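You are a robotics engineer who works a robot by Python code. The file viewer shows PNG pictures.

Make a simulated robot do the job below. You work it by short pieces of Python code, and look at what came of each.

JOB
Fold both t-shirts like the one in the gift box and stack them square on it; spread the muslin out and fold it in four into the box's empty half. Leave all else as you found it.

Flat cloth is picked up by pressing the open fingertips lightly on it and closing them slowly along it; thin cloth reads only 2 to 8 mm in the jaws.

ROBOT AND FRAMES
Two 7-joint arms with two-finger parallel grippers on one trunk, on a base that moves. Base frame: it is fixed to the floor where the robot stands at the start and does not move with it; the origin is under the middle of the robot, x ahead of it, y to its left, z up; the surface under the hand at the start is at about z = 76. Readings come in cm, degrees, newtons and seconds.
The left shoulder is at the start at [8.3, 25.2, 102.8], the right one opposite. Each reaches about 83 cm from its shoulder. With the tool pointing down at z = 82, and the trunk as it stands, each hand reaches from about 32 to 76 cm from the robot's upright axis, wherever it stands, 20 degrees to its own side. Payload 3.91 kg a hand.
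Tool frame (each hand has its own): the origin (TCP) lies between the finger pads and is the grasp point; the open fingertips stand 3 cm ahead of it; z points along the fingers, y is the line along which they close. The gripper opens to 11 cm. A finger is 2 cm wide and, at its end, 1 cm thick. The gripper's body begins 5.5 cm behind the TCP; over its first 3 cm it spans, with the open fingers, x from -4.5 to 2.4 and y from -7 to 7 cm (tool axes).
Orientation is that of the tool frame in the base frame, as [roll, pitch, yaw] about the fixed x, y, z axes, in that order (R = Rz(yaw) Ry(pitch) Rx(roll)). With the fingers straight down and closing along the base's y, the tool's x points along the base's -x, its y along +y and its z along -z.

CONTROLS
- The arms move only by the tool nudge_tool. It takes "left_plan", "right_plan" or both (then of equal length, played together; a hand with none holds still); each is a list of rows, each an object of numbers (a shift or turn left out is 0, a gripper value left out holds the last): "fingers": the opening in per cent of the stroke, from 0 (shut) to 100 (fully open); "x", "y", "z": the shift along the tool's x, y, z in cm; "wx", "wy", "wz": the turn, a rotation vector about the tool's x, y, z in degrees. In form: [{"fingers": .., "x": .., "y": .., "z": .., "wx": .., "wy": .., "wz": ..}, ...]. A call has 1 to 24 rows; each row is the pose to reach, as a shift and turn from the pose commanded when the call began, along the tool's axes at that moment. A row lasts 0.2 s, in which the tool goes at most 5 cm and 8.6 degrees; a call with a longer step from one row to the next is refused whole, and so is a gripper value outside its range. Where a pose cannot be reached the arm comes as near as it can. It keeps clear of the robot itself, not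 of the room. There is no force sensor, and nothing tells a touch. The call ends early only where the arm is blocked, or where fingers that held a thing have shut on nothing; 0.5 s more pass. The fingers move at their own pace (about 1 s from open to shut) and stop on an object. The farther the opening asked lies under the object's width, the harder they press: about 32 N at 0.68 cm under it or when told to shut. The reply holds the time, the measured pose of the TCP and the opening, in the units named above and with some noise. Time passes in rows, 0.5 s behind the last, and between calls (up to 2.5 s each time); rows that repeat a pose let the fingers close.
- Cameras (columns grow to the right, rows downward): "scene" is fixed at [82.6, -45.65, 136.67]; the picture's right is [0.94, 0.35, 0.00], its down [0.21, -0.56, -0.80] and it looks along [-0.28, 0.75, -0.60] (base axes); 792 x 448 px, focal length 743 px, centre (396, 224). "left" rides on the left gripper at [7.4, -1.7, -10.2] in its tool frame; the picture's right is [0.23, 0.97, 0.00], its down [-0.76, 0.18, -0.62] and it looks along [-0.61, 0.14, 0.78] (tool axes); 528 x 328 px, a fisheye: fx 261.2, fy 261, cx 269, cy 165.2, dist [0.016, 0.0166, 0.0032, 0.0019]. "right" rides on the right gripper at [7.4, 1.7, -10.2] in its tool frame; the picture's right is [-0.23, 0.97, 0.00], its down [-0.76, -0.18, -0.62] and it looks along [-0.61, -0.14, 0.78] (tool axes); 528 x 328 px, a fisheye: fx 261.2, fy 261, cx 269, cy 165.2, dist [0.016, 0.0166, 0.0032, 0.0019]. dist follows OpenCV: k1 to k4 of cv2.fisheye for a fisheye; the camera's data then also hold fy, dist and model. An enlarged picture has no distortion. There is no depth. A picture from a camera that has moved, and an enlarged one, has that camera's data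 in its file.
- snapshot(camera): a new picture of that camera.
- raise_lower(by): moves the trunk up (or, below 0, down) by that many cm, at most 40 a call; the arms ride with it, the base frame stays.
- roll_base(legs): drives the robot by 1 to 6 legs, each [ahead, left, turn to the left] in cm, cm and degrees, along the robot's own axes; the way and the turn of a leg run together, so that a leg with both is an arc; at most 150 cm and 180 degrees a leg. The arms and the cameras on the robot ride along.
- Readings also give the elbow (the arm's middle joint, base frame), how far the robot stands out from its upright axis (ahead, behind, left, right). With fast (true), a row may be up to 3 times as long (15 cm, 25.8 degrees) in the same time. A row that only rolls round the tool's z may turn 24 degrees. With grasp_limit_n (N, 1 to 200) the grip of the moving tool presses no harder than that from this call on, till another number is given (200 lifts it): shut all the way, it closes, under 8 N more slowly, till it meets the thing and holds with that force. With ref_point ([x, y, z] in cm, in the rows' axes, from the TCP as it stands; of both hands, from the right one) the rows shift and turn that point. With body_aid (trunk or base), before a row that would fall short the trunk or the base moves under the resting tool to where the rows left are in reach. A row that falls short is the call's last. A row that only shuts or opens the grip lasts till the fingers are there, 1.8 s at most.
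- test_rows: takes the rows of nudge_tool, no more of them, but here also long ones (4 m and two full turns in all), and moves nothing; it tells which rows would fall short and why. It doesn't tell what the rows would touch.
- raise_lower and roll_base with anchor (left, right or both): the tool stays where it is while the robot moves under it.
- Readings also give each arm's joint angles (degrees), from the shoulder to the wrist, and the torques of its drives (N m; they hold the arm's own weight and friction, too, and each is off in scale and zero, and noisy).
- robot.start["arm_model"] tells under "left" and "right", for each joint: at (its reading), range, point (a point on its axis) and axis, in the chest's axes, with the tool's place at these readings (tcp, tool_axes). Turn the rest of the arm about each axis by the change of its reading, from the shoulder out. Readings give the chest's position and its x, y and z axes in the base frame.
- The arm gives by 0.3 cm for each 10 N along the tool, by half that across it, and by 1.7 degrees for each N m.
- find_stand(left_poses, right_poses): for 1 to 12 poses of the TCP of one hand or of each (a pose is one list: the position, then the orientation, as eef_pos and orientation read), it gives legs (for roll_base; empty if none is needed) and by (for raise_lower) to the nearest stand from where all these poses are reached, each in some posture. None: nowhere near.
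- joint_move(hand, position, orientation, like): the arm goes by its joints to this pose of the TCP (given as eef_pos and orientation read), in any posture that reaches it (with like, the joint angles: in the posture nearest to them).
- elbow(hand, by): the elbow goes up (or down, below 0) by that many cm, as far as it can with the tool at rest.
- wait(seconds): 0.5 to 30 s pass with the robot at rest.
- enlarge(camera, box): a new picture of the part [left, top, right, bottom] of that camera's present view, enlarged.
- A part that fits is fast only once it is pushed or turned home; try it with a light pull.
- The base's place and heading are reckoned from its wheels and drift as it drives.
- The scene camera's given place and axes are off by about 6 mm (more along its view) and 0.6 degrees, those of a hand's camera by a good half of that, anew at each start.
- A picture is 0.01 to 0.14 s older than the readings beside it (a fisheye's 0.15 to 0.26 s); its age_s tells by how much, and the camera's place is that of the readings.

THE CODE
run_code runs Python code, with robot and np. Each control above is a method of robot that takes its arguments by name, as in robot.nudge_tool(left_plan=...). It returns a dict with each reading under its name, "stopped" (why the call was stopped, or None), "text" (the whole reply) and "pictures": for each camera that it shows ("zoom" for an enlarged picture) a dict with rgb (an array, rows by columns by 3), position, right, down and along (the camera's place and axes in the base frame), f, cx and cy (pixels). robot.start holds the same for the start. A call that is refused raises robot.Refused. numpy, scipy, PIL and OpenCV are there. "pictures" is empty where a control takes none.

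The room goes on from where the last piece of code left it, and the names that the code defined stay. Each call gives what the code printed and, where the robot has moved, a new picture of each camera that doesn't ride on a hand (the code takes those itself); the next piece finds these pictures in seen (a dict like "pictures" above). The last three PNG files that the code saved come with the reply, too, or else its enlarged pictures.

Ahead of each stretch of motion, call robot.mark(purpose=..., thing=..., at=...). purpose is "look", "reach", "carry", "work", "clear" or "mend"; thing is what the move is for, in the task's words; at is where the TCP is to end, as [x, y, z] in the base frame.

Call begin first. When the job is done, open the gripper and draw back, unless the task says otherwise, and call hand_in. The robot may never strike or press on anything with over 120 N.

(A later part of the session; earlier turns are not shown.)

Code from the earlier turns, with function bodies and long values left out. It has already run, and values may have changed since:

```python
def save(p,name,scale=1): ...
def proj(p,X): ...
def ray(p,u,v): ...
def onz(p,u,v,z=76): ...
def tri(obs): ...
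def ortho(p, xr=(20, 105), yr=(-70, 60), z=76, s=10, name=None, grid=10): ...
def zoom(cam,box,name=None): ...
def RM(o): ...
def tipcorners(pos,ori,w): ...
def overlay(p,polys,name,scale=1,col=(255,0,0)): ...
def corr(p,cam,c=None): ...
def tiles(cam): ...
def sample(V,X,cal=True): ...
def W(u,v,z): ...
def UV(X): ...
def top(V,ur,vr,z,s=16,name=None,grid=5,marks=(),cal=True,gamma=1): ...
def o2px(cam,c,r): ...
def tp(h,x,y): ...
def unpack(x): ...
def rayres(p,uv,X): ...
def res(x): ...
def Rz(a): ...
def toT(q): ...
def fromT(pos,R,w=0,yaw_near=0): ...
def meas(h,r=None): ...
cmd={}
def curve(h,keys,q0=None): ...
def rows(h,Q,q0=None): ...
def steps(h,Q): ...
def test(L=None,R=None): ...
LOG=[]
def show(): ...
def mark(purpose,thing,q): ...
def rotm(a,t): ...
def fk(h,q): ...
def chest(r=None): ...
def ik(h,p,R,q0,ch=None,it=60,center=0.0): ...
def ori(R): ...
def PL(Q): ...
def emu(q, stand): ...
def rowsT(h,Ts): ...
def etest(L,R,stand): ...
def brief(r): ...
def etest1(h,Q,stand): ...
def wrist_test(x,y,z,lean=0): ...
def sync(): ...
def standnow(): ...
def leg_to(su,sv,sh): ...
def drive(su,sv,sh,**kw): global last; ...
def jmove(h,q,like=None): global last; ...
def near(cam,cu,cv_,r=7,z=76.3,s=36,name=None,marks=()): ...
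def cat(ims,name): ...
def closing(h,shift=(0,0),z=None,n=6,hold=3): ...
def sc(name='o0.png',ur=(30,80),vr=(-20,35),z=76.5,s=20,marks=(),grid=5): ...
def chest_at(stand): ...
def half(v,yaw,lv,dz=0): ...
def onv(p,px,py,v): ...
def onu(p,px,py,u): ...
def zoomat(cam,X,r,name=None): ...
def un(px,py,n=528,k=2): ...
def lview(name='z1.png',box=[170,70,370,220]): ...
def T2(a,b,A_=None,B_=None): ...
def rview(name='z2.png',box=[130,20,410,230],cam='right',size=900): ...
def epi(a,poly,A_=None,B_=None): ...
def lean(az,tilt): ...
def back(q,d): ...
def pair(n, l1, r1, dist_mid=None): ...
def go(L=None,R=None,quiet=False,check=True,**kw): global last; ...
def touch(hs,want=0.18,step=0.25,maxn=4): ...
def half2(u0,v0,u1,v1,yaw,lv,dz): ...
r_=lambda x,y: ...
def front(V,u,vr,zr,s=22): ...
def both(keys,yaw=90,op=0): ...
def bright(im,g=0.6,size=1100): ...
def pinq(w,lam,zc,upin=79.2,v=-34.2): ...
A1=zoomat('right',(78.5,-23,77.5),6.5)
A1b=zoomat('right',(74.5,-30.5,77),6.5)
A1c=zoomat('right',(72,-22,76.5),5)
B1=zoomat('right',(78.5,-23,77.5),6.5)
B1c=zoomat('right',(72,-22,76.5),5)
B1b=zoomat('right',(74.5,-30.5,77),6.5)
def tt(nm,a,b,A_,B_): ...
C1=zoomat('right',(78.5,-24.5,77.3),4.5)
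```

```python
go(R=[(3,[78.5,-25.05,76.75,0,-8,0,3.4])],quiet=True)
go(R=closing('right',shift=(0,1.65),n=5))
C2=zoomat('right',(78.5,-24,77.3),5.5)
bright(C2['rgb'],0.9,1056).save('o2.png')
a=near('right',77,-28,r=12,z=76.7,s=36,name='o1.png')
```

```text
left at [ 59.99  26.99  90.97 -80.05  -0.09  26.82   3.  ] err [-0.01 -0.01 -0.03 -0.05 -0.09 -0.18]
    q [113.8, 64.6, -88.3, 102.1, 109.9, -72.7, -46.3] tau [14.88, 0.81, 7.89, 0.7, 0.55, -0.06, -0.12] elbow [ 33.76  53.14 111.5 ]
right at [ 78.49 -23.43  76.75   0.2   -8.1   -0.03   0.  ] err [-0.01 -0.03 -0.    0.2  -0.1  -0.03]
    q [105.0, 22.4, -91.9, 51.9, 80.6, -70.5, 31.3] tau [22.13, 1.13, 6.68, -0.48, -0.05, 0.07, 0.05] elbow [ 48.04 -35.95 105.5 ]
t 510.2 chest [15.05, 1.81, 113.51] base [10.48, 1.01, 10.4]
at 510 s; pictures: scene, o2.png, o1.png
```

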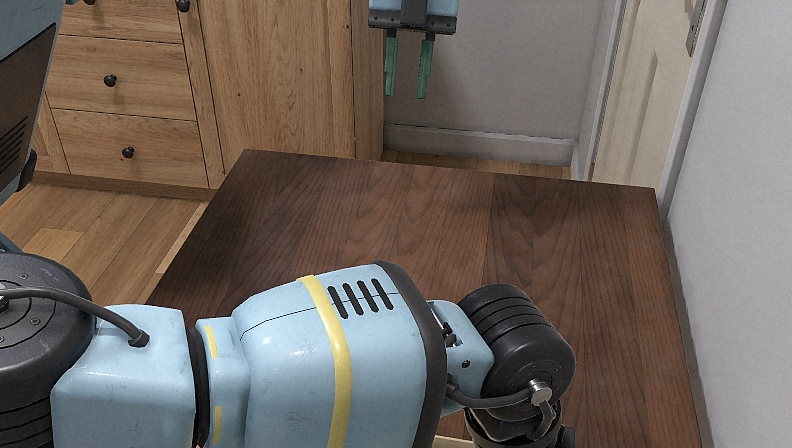

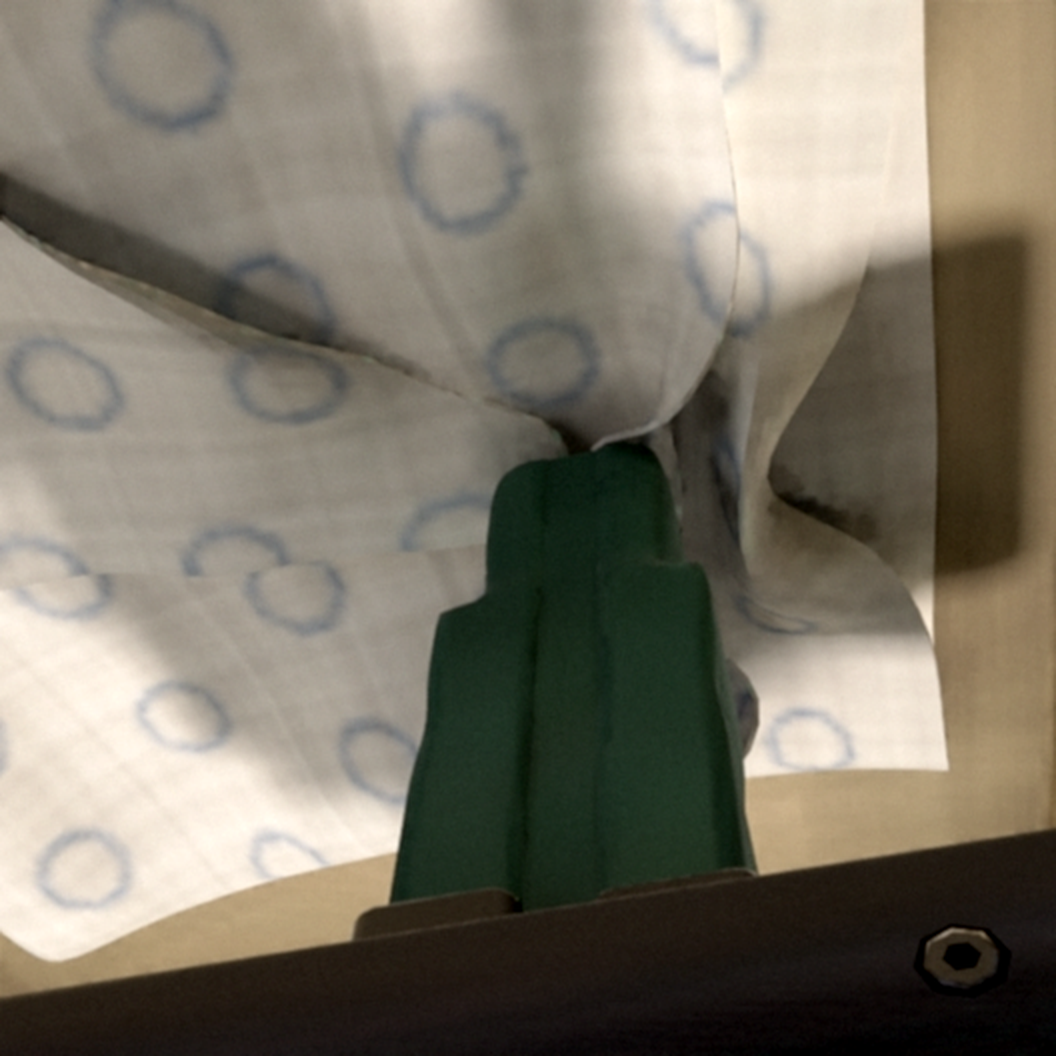

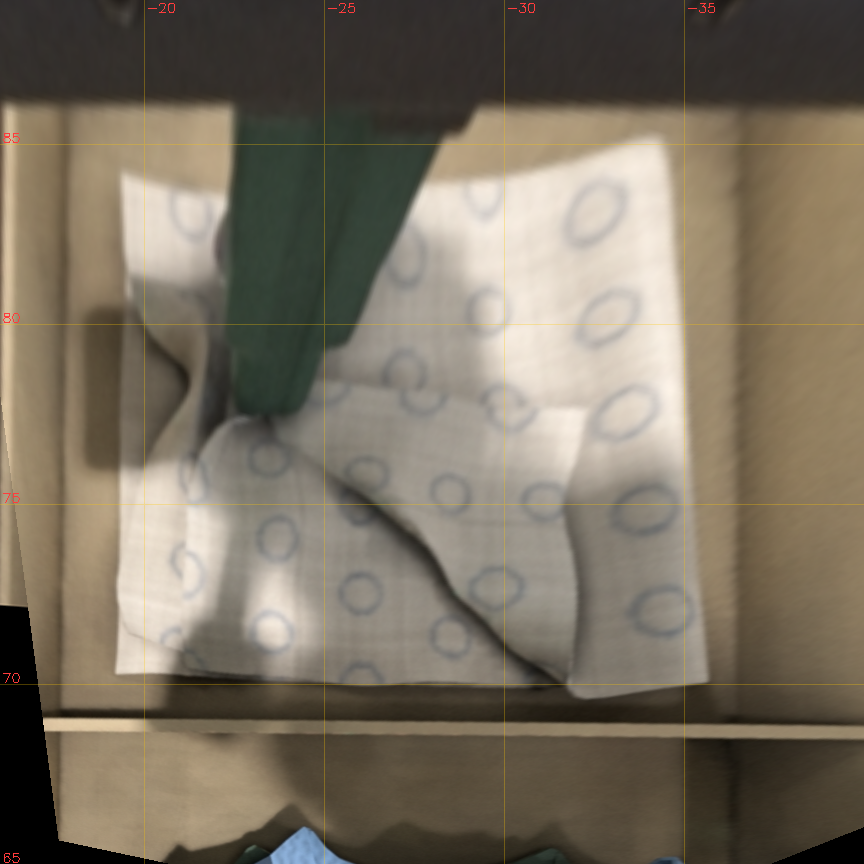

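```python
go(R=[(3,[78.7,-23.0,77.8,0,-8,0,0])])
C3=zoomat('right',(78.5,-24,77.3),5.5)
bright(C3['rgb'],0.9,1056).save('o2.png')
a=near('right',77,-28,r=12,z=76.7,s=36,name='o1.png')
# the earlier hook, from the log
for i,r in enumerate(LOG):
    try:
        m=fromT(r['right_eef_pos'],RM(r['right_orientation']),r['right_grip_width'],0)
    except Exception as e: continue
    if m[0]>66 and m[1]<-15 and i>len(LOG)-90: print(i,r.get('time'),np.round(m,1))
```

```text
left at [ 59.98  27.01  90.97 -80.05  -0.09  26.82   3.  ] err [-0.02  0.01 -0.03 -0.05 -0.09 -0.18]
    q [113.8, 64.6, -88.3, 102.1, 109.9, -72.7, -46.3] tau [14.6, 0.78, 7.57, 0.42, 0.63, -0.03, -0.08] elbow [ 33.76  53.14 111.5 ]
right at [ 78.7  -23.06  77.79   0.1   -8.1   -0.01   0.  ] err [ 0.   -0.06 -0.01  0.1  -0.1  -0.01]
    q [105.9, 22.2, -91.5, 52.1, 80.6, -71.5, 31.6] tau [22.49, 0.04, 6.38, -0.12, 0.08, -0.06, -0.06] elbow [ 48.18 -35.79 105.89]
t 511.0 chest [15.05, 1.83, 113.51] base [10.48, 1.01, 10.4]
103 None [ 84.  -27.5  93.5  88.2 -25.1  -0.1   0.3]
104 None [ 77.4 -33.5  93.  177.9  -4.    0.    0.3]
105 None [ 77.1 -42.6  90.9 178.1  -4.1   8.1   0.3]
106 None [ 77.3 -23.4  77.8 177.9  -4.3  26.9   0.3]
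107 None [ 75.  -26.   91.  171.8  -4.    2.1   3. ]
108 None [ 72.8 -35.3  81.5  87.8  -5.   -0.1   3.6]
109 None [ 69.2 -32.8  77.2  88.   10.   -0.1   0. ]
110 None [ 69.2 -32.8  76.4  88.   10.   -0.1   0. ]
111 None [ 69.2 -32.8  76.2  88.   10.   -0.1   0. ]
112 None [ 69.3 -32.8  76.2  88.    9.9  -0.    0. ]
113 None [ 69.6 -35.3  76.2  88.1   9.9  -0.2   0. ]
114 None [ 73.  -27.   86.   88.   -0.1  -0.1   2.9]
115 None [ 76.8 -26.4  76.6  97.7  -0.1  -0.1   5.8]
116 None [ 76.8 -26.5  76.4  97.7   0.   -0.1   5.8]
117 None [ 76.8 -26.5  76.3  97.7  -0.1  -0.1   5.8]
118 None [ 76.8 -26.5  76.2  97.7  -0.2  -0.1   5.8]
119 None [ 77.9 -24.5  76.2  87.9   0.1   0.3   5.8]
120 None [ 75.5 -29.9  83.   87.9  -0.1   0.1   3. ]
121 None [ 77.5 -34.2  76.4  87.9   2.4  -0.2   1.3]
122 None [ 77.6 -34.1  76.3  87.9   2.4  -0.1   1.3]
123 None [ 77.6 -34.2  76.2  87.9   2.3  -0.1   1.3]
124 None [ 74.3 -34.1  76.4  88.1   2.6   0.1   8. ]
125 None [ 71.2 -33.   79.   88.1   0.1  -0.1   2.3]
126 None [ 70.3 -33.   76.1  88.1  -1.9  -0.    2. ]
127 None [ 70.3 -33.   76.1  88.   -1.9  -0.    2. ]
128 None [ 71.1 -33.1  76.1  88.   -2.1  -0.    0. ]
129 None [ 70.6 -30.9  81.   88.    0.    0.2   3. ]
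130 None [ 71.8 -35.4  76.3  88.    1.9   0.    1.9]
131 None [ 71.8 -35.4  76.2  88.    1.7   0.    1.9]
132 None [ 72.5 -35.5  76.1  88.1  -1.5  -0.2   0. ]
133 None [ 72.5 -35.5  76.3  88.1  -6.   -0.    3.6]
134 None [ 72.5 -35.5  76.2  88.1  -6.1   0.    3.6]
135 None [ 72.5 -35.5  76.2  88.1  -6.   -0.    3.6]
136 None [ 73.8 -35.3  76.2  88.2  -6.4   0.    0.6]
137 None [ 77.  -27.   95.   88.  -11.9   0.    0.2]
171 None [ 76.2 -32.   92.5 -14.2   5.8  14.1   0.3]
172 None [ 76.6 -32.8  85.2 -13.4   4.9  24.1   0.3]
173 None [ 76.5 -36.4  88.5 -13.1   4.9  23.9   0.3]
174 None [ 77.2 -29.2  81.  -12.1   3.3  30.    0.3]
175 None [ 77.2 -25.   77.7 -18.9   2.1  29.3   0.3]
176 None [ 77.3 -24.   77.5 -19.    1.9  28.    0.3]
177 None [ 77.3 -24.   77.6 -19.    2.   27.9   1.7]
178 None [ 76.  -25.   86.   -6.1  -0.1   5.    1.7]
179 None [ 77.8 -24.   81.3   0.2  -2.   20.1   3.4]
180 None [ 78.6 -25.1  77.9   0.2  -8.1  -0.1   3.4]
181 None [ 78.5 -25.1  76.7   0.2  -8.1  -0.    3.4]
182 None [ 78.5 -23.4  76.7   0.2  -8.1  -0.    0. ]
183 None [ 78.7 -23.1  77.8   0.1  -8.1  -0.    0. ]
at 511 s; pictures: scene, o2.png, o1.png
```

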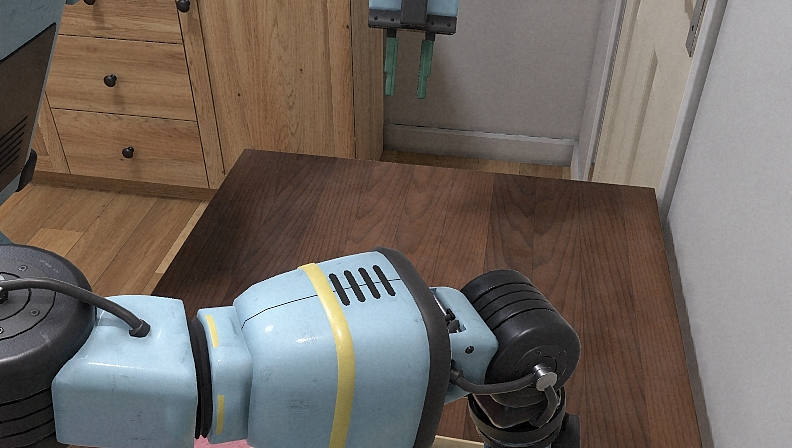

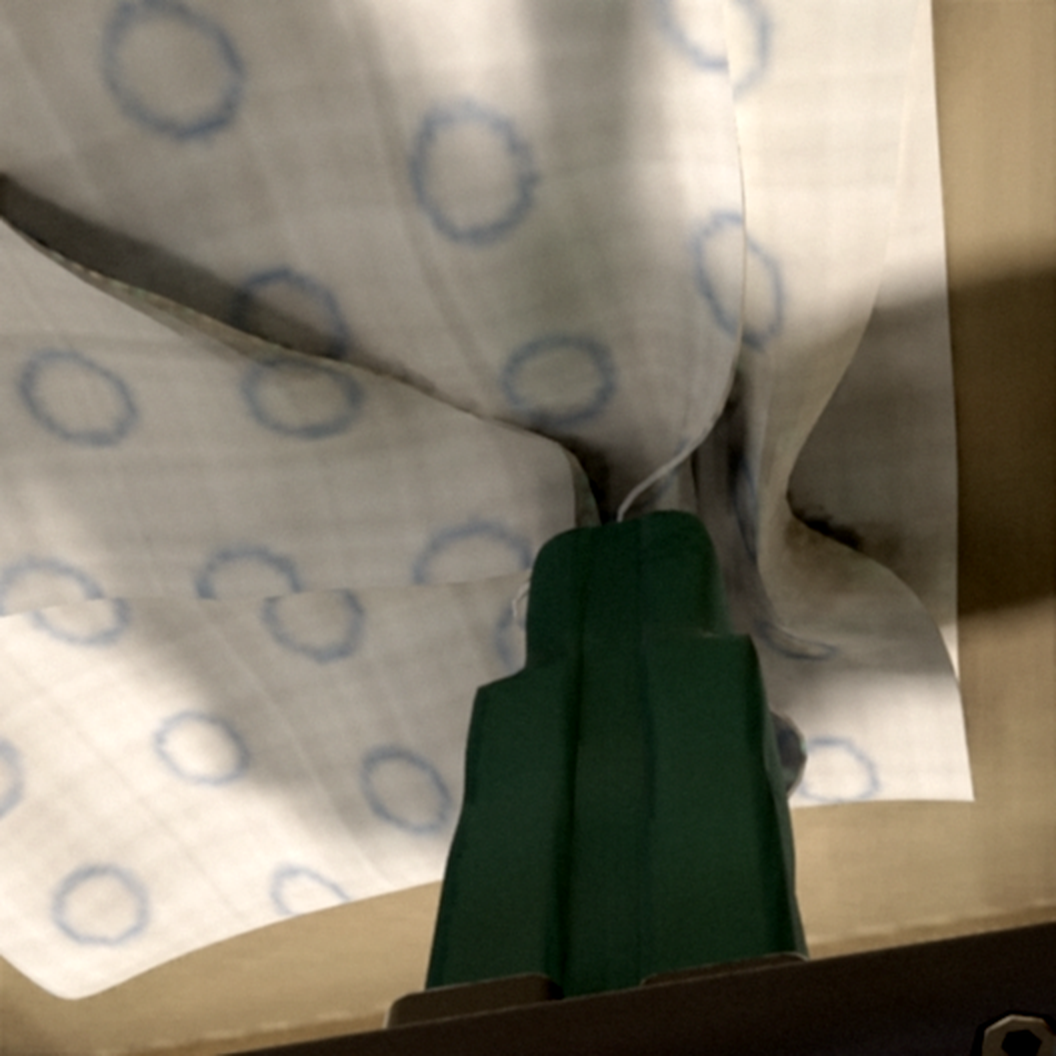

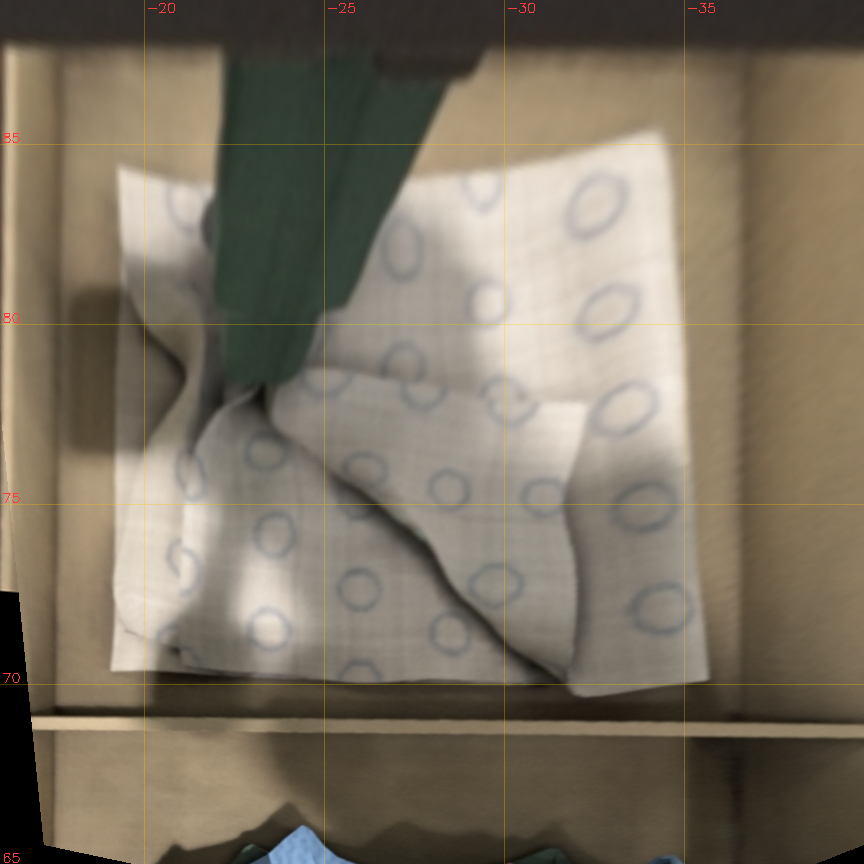

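```python
mark('mend','muslin',[74.5,-30.5,77.6,0,-2,-5,3])
go(R=[(3,[77.8,-25.5,79.8,0,-6,-1,1.8]),(7,[74.6,-33.3,79.8,0,-2,-5,3.0]),(10,[74.5,-33.6,78.6,0,-2,-5,3.0])])
D1=zoomat('right',(74,-33.5,77.5),6)
bright(D1['rgb'],0.9,1056).save('o2.png')
a=near('right',75,-31,r=8.9,z=78,s=50,name='o1.png')
D1b=zoomat('right',(77,-26,77),9)
bright(D1b['rgb'],0.9,1056).save('o0.png')
```

```text
left at [ 59.99  27.01  90.97 -80.05  -0.09  26.82   3.  ] err [-0.01  0.01 -0.03 -0.05 -0.09 -0.18]
    q [113.9, 64.7, -88.3, 102.1, 109.9, -72.7, -46.3] tau [14.55, -0.02, 7.65, 0.7, 0.56, -0.06, -0.1] elbow [ 33.76  53.14 111.5 ]
right at [ 74.52 -33.58  78.59   0.19  -1.99  -5.     2.89] err [ 0.02  0.02 -0.01  0.19  0.01 -0.  ]
    q [105.0, 37.3, -88.4, 58.4, 88.5, -75.9, 20.5] tau [20.7, 1.32, 6.93, -0.18, 0.03, -0.06, 0.03] elbow [ 44.6  -43.76 106.4 ]
t 513.3 chest [15.07, 1.83, 113.46] base [10.48, 1.01, 10.4]
at 513 s; pictures: scene, o2.png, o1.png, o0.png
```

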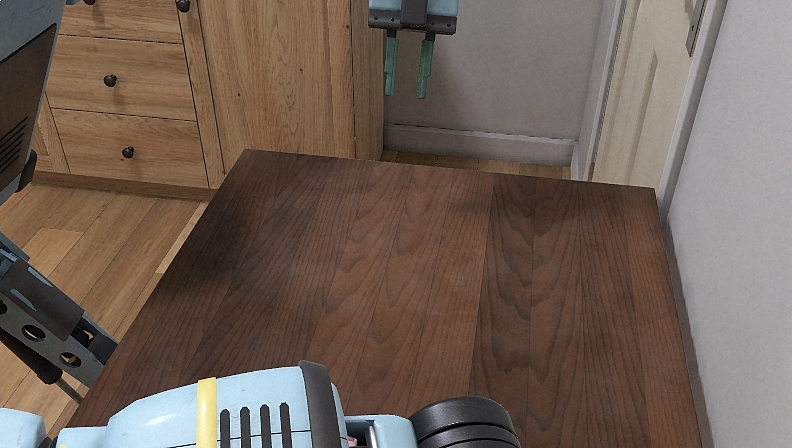

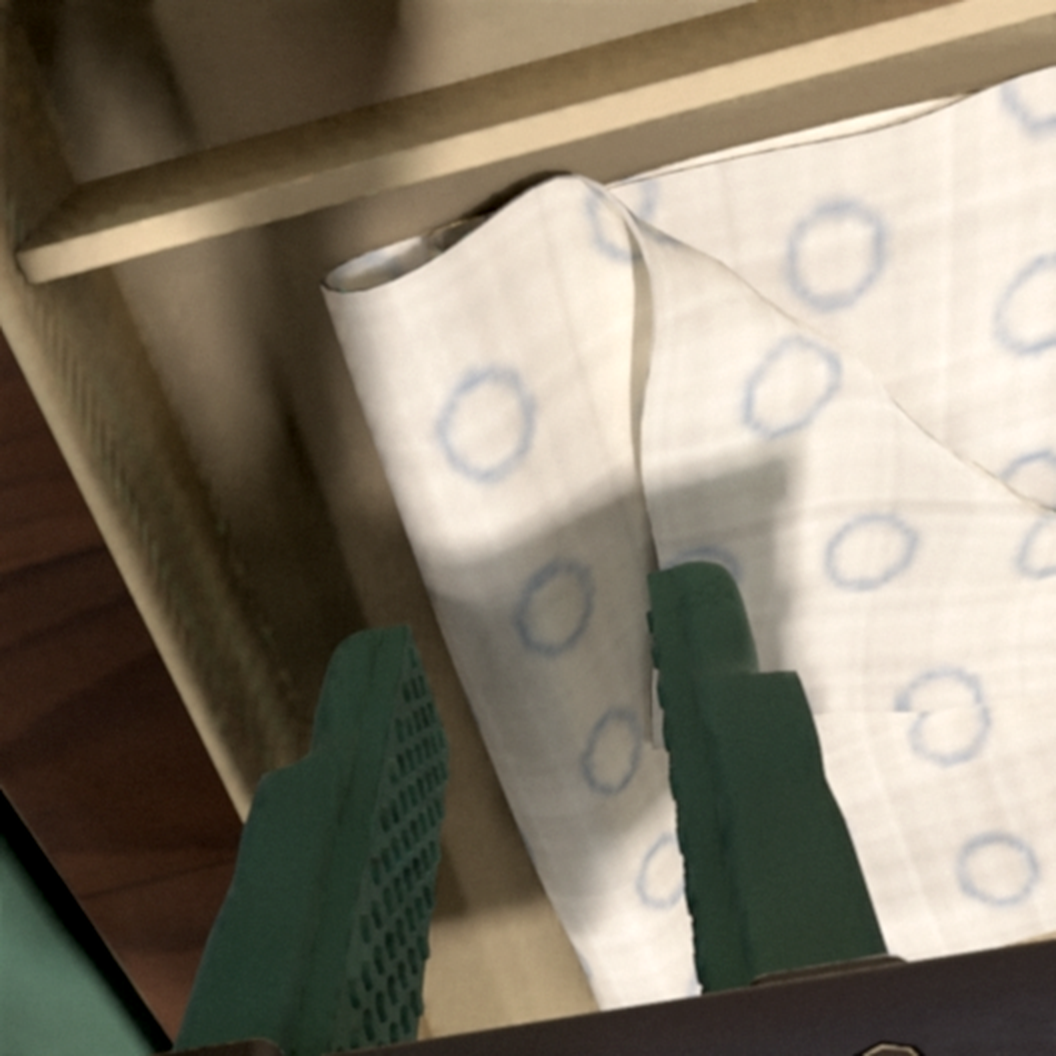

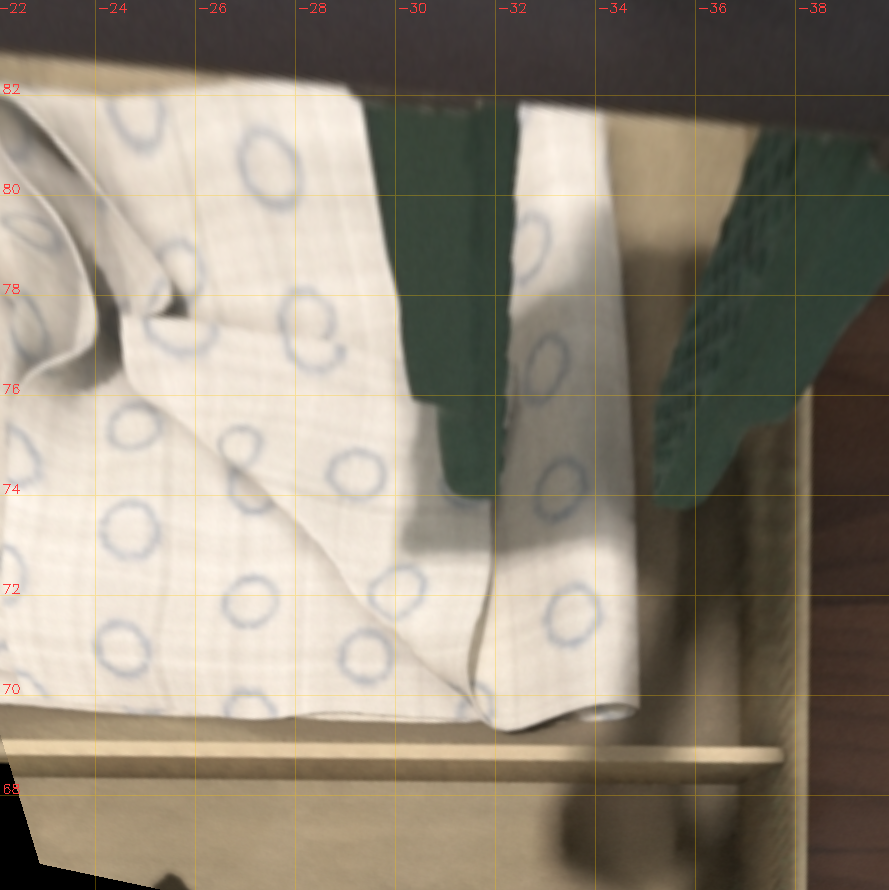

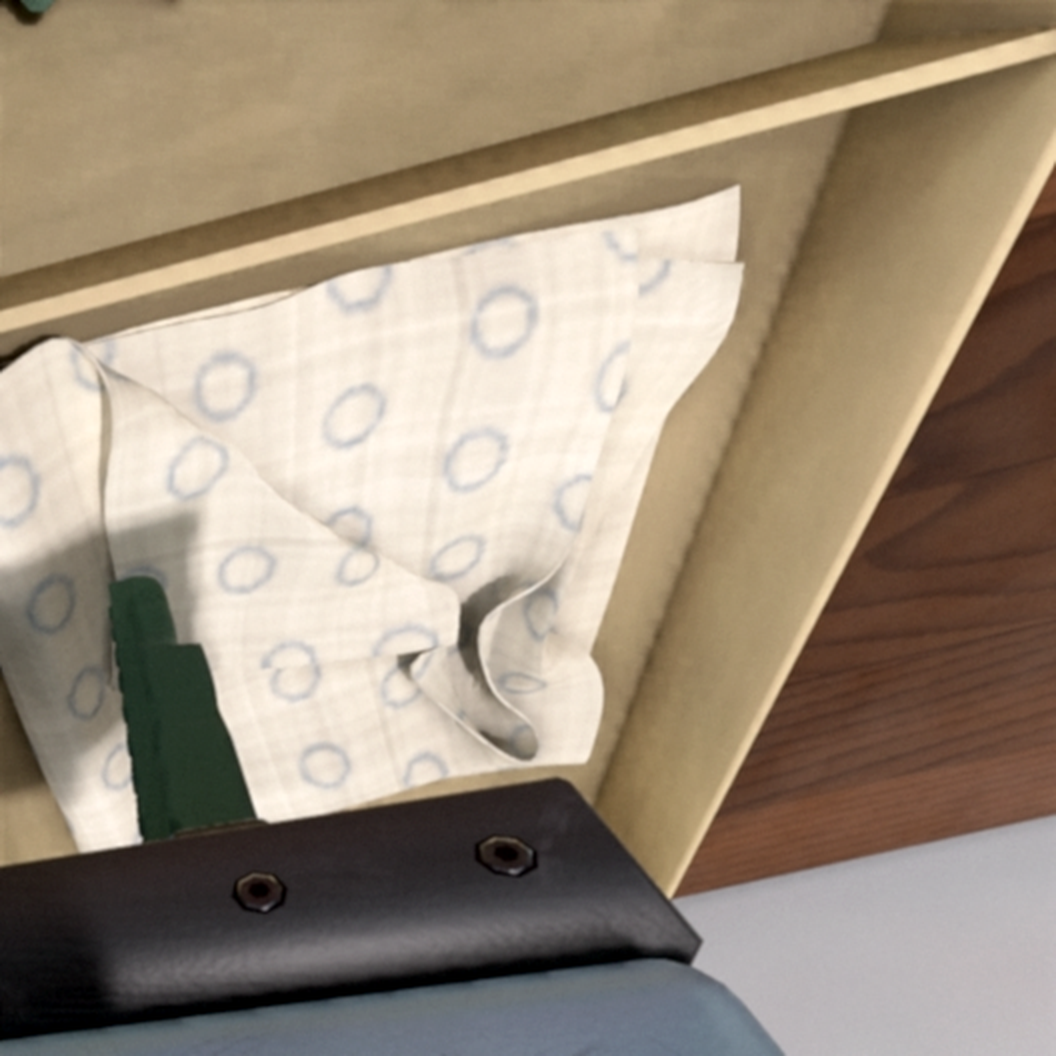

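```python
go(R=[(2,[74.5,-33.5,77.65,0,-2,-5,3.0]),(6,[74.6,-31.3,77.6,0,-2,-5,3.0])])
D2=zoomat('right',(74,-32.5,77.5),6)
bright(D2['rgb'],0.9,1056).save('o2.png')
a=near('right',77,-28,r=12,z=76.7,s=36,name='o1.png')
```

```text
left at [ 59.99  26.99  90.97 -80.05  -0.09  26.82   3.  ] err [-0.01 -0.01 -0.03 -0.05 -0.09 -0.18]
    q [113.9, 64.7, -88.3, 102.1, 109.9, -72.7, -46.3] tau [14.65, 0.75, 7.84, 0.87, 0.59, -0.1, -0.11] elbow [ 33.76  53.14 111.5 ]
right at [ 74.57 -31.26  77.64   0.19  -1.99  -5.     2.89] err [-0.03  0.04  0.04  0.19  0.01 -0.  ]
    q [104.0, 35.1, -88.1, 58.7, 87.3, -75.2, 23.0] tau [20.8, 1.62, 7.29, 0.01, -0.04, -0.03, 0.07] elbow [ 45.09 -42.75 105.8 ]
t 515.0 chest [15.06, 1.82, 113.46] base [10.48, 1.01, 10.4]
at 515 s; pictures: scene, o2.png, o1.png
```

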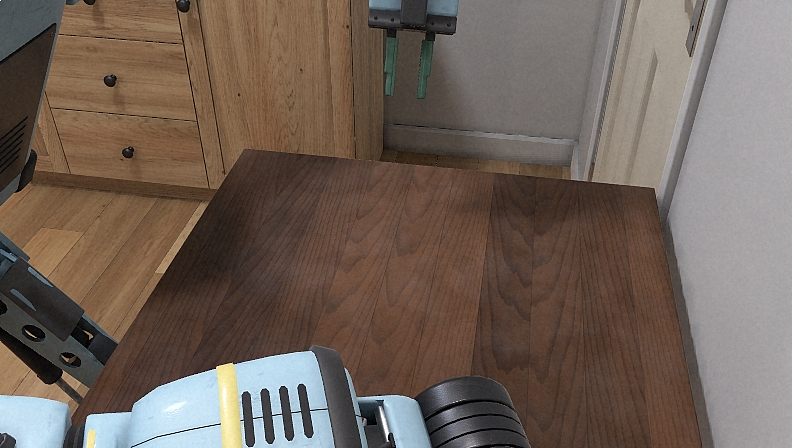

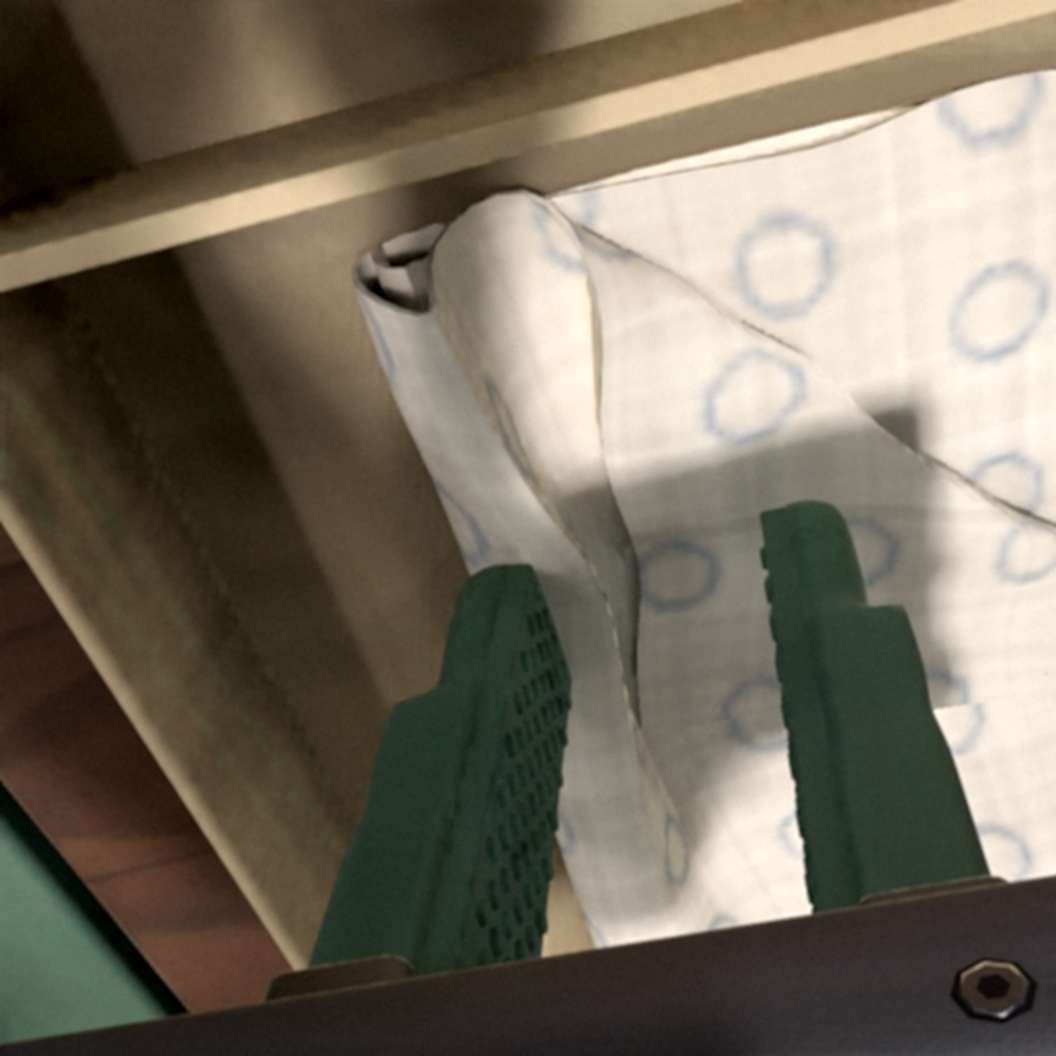

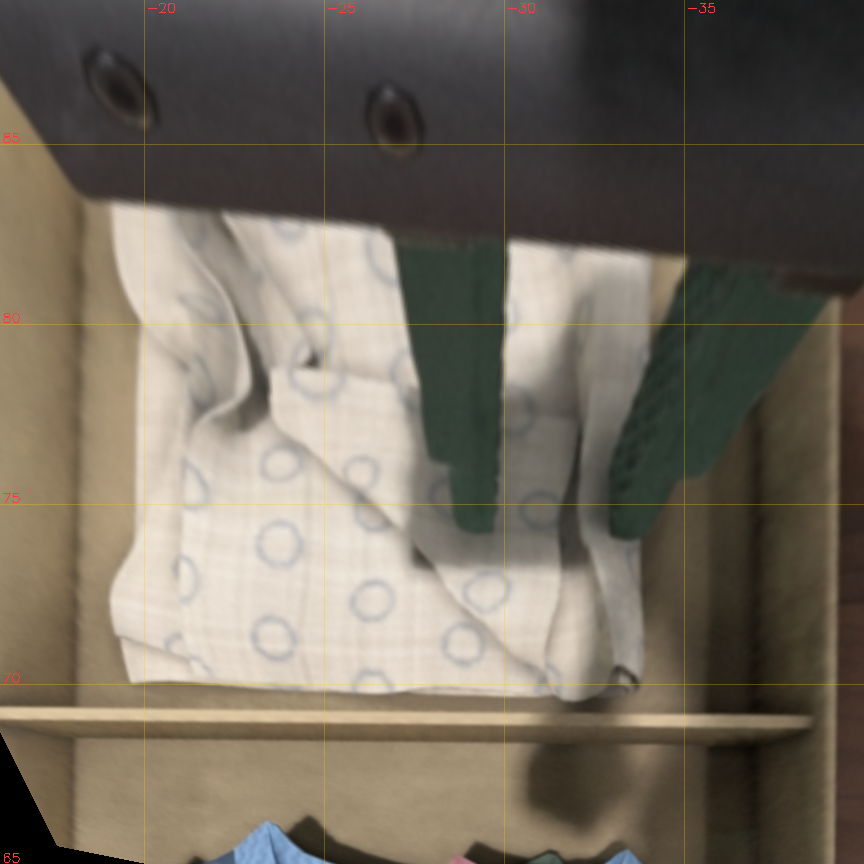

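```python
go(R=[(4,[74.5,-33.7,77.6,0,-2,-5,3.0]),(7,[75.5,-33.0,80,0,-2,-5,3.0])])
D3=zoomat('right',(74,-32.5,77.5),6)
bright(D3['rgb'],0.9,1056).save('o2.png')
a=near('right',77,-28,r=12,z=76.7,s=36,name='o1.png')
```

```text
left at [ 59.99  27.01  90.97 -80.05  -0.09  26.82   3.  ] err [-0.01  0.01 -0.03 -0.05 -0.09 -0.18]
    q [113.9, 64.7, -88.2, 102.2, 110.0, -72.8, -46.3] tau [14.73, 0.61, 7.51, 0.43, 0.62, 0.0, -0.13] elbow [ 33.76  53.14 111.5 ]
right at [ 75.49 -33.02  80.01   0.19  -1.99  -5.     2.89] err [-0.01 -0.02  0.01  0.19  0.01 -0.  ]
    q [106.9, 35.4, -88.9, 55.8, 89.6, -77.1, 19.8] tau [21.45, 1.42, 6.53, -0.08, -0.06, -0.08, 0.06] elbow [ 45.36 -42.91 107.09]
t 516.7 chest [15.05, 1.85, 113.43] base [10.48, 1.01, 10.4]
at 517 s; pictures: scene, o2.png, o1.png
```

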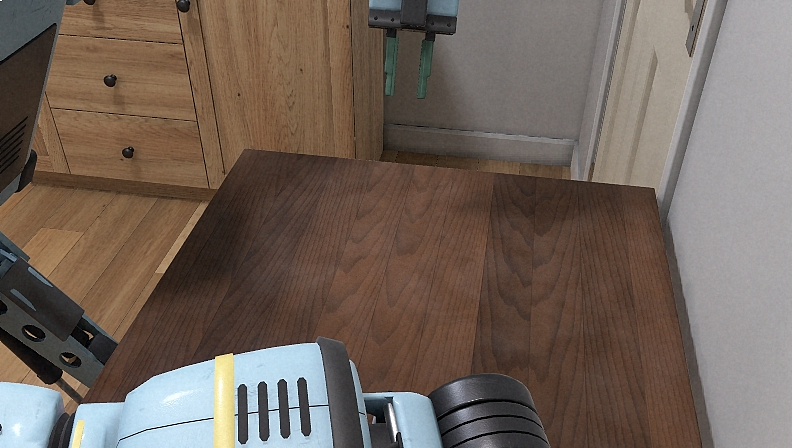

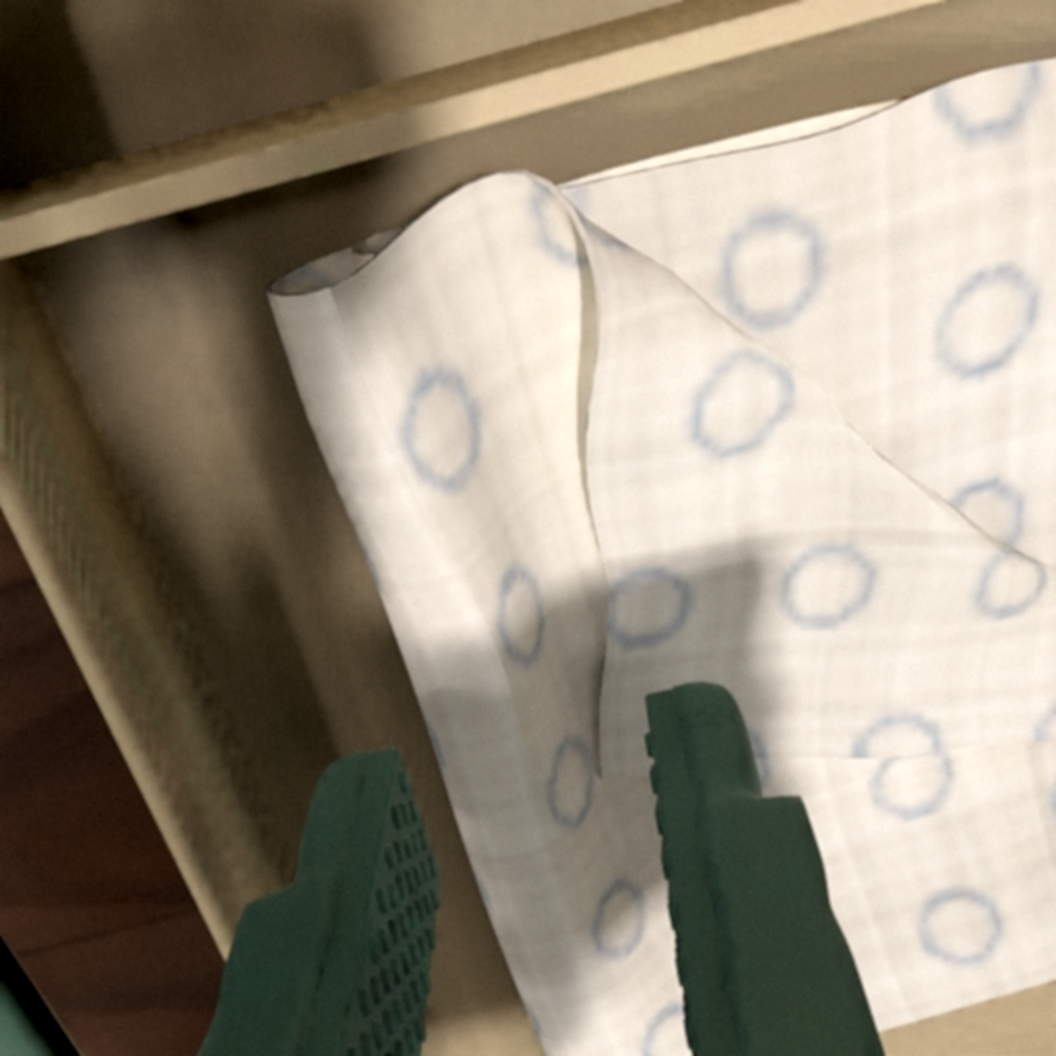

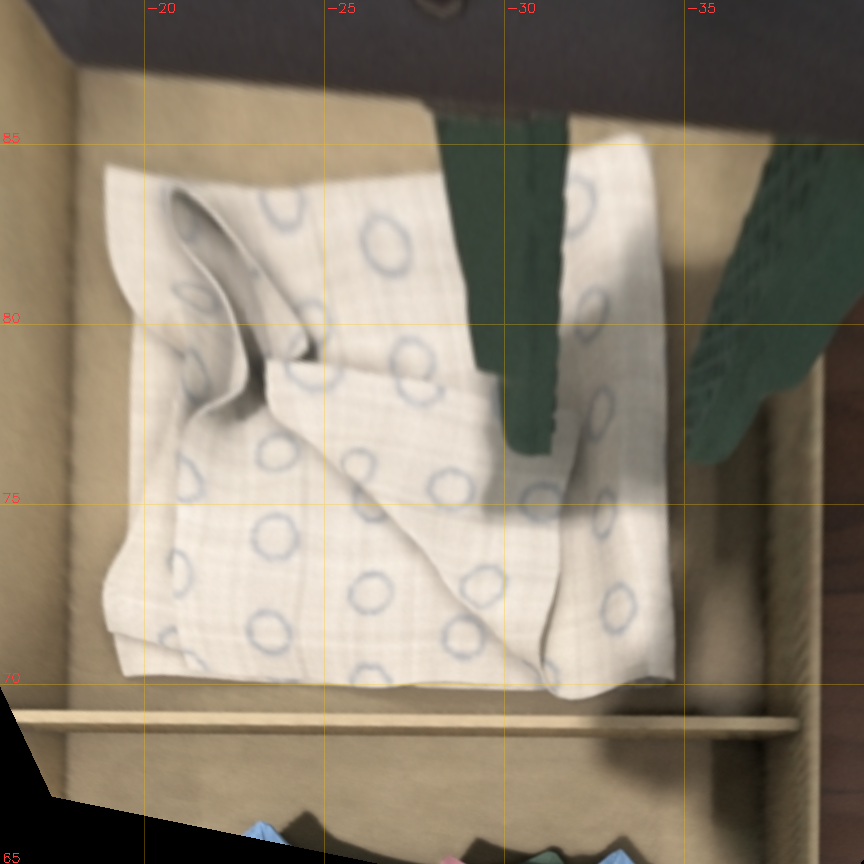

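```python
mark('mend','muslin',[75.2,-28.4,76.5,0,-2,2.5,0])
go(R=[(3,[75.2,-30.3,78.8,0,-2,2.5,3.9]),(7,[75.2,-30.35,76.55,0,-2,2.5,3.9])])
E1=zoomat('right',(75,-30.5,77),5)
bright(E1['rgb'],1.0,1056).save('o2.png')
a=near('right',75,-30,r=6.9,z=76.8,s=60,name='o1.png')
```

```text
left at [ 59.99  27.    90.97 -80.05  -0.09  26.82   3.  ] err [-0.01 -0.   -0.03 -0.05 -0.09 -0.18]
    q [113.9, 64.7, -88.2, 102.2, 110.0, -72.8, -46.3] tau [14.86, 0.87, 7.69, 0.66, 0.6, -0.02, -0.1] elbow [ 33.76  53.14 111.5 ]
right at [ 75.18 -30.34  76.56   0.05  -2.3    2.6    3.7 ] err [-0.02  0.01  0.01  0.05 -0.3   0.1 ]
    q [105.1, 30.5, -92.3, 56.8, 82.1, -75.9, 27.9] tau [21.92, 0.94, 6.31, -0.63, -0.07, -0.07, 0.08] elbow [ 46.43 -40.37 105.79]
t 518.5 chest [15.05, 1.85, 113.43] base [10.48, 1.01, 10.4]
at 519 s; pictures: scene, o2.png, o1.png
```

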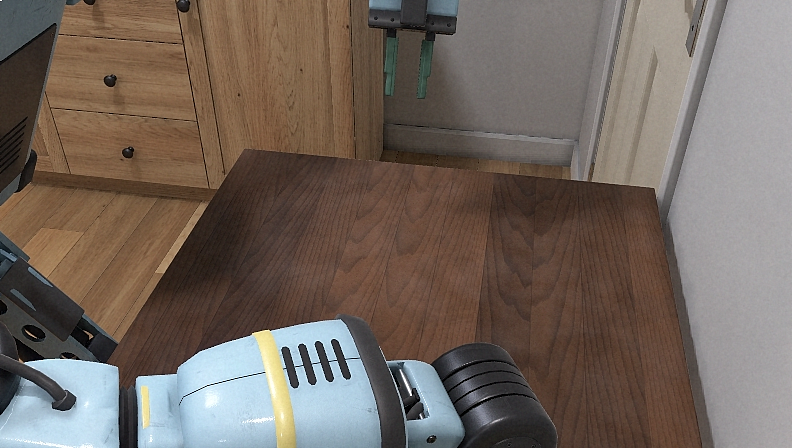

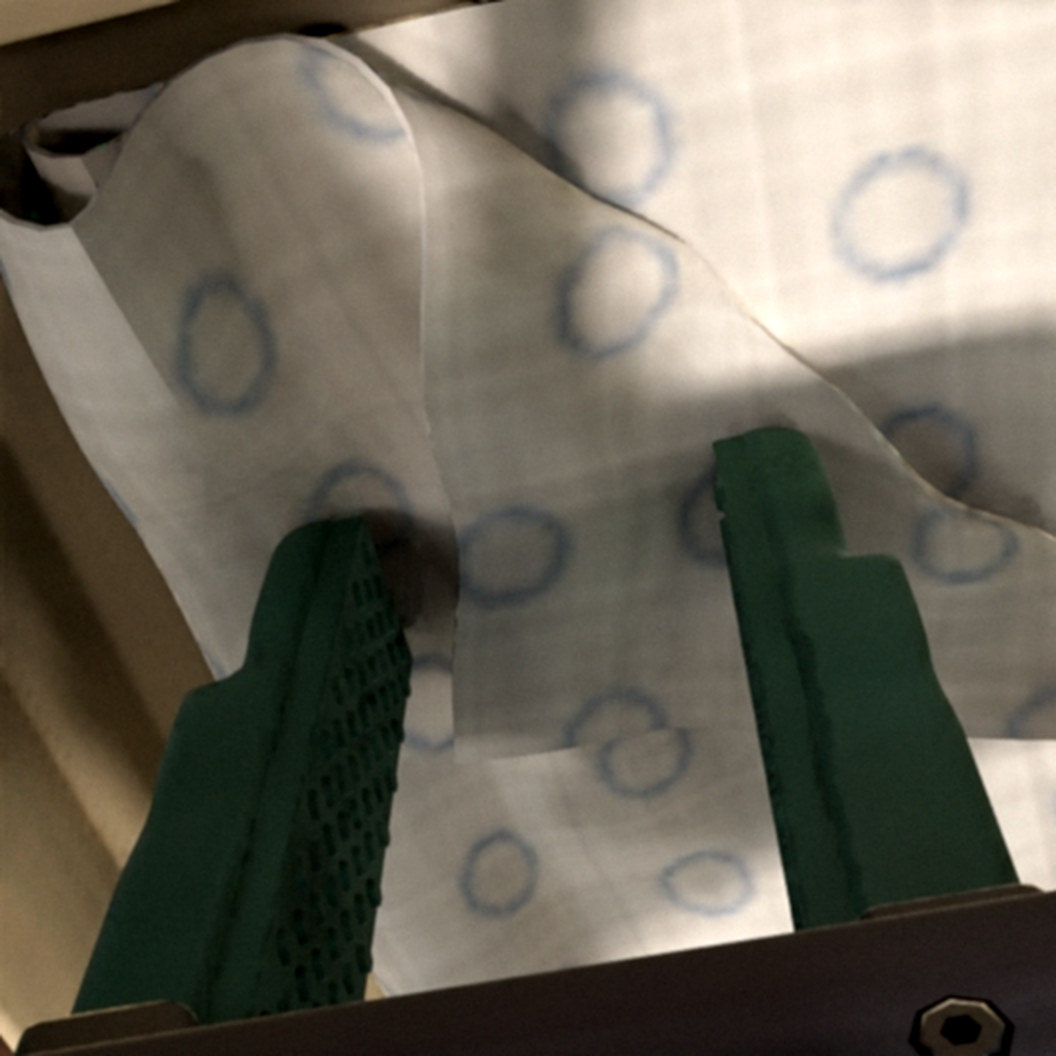

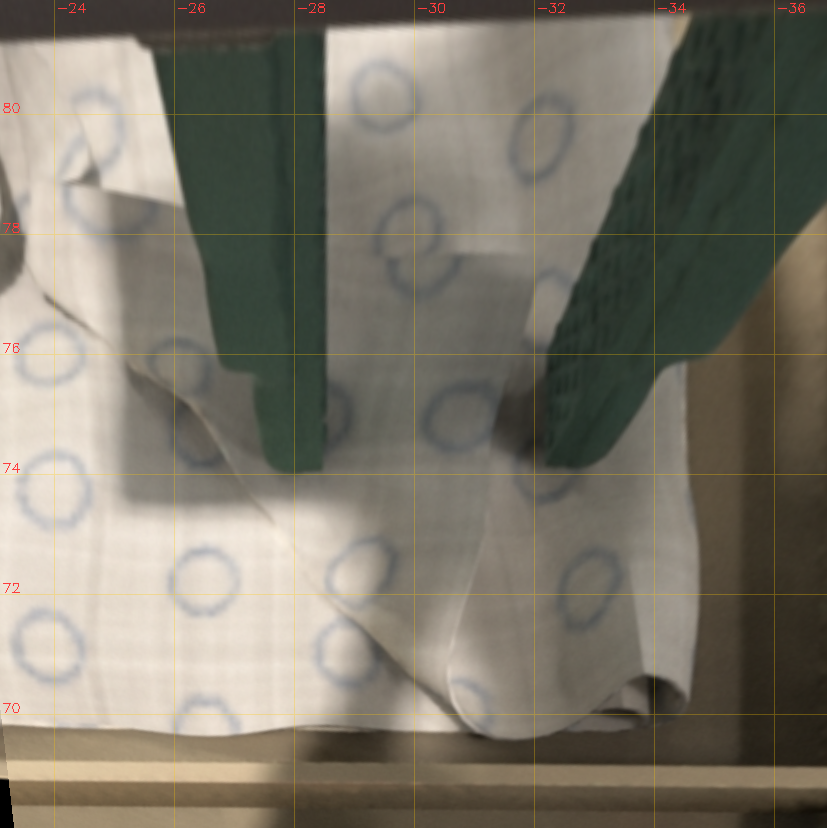

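```python
q=cmd['right'].copy(); Q=[]
for w in [3.45,3.0,2.55,2.1]:
    p=q.copy(); p[6]=w; p[1]=q[1]+(3.8-w)/2; p[2]=76.52; Q.append(p)
go(R=np.array(Q))
E2=zoomat('right',(75,-30,77),5)
bright(E2['rgb'],1.0,1056).save('o2.png')
a=near('right',75,-30,r=6.9,z=76.8,s=60,name='o1.png')
```

```text
left at [ 59.99  27.    90.97 -80.05  -0.09  26.82   3.  ] err [-0.01 -0.   -0.03 -0.05 -0.09 -0.18]
    q [113.9, 64.7, -88.2, 102.1, 110.0, -72.8, -46.3] tau [14.74, 0.64, 8.03, 0.73, 0.56, -0.02, -0.07] elbow [ 33.76  53.14 111.5 ]
right at [ 75.15 -29.51  76.6    0.05  -2.3    2.6    2.  ] err [-0.05 -0.01  0.08  0.05 -0.3   0.1 ]
    q [105.1, 29.9, -92.3, 57.4, 81.8, -76.1, 29.0] tau [21.49, 0.63, 6.71, -0.09, -0.11, -0.13, 0.08] elbow [ 46.59 -40.07 105.7 ]
t 519.6 chest [15.05, 1.85, 113.43] base [10.48, 1.01, 10.4]
at 520 s; pictures: scene, o2.png, o1.png
```

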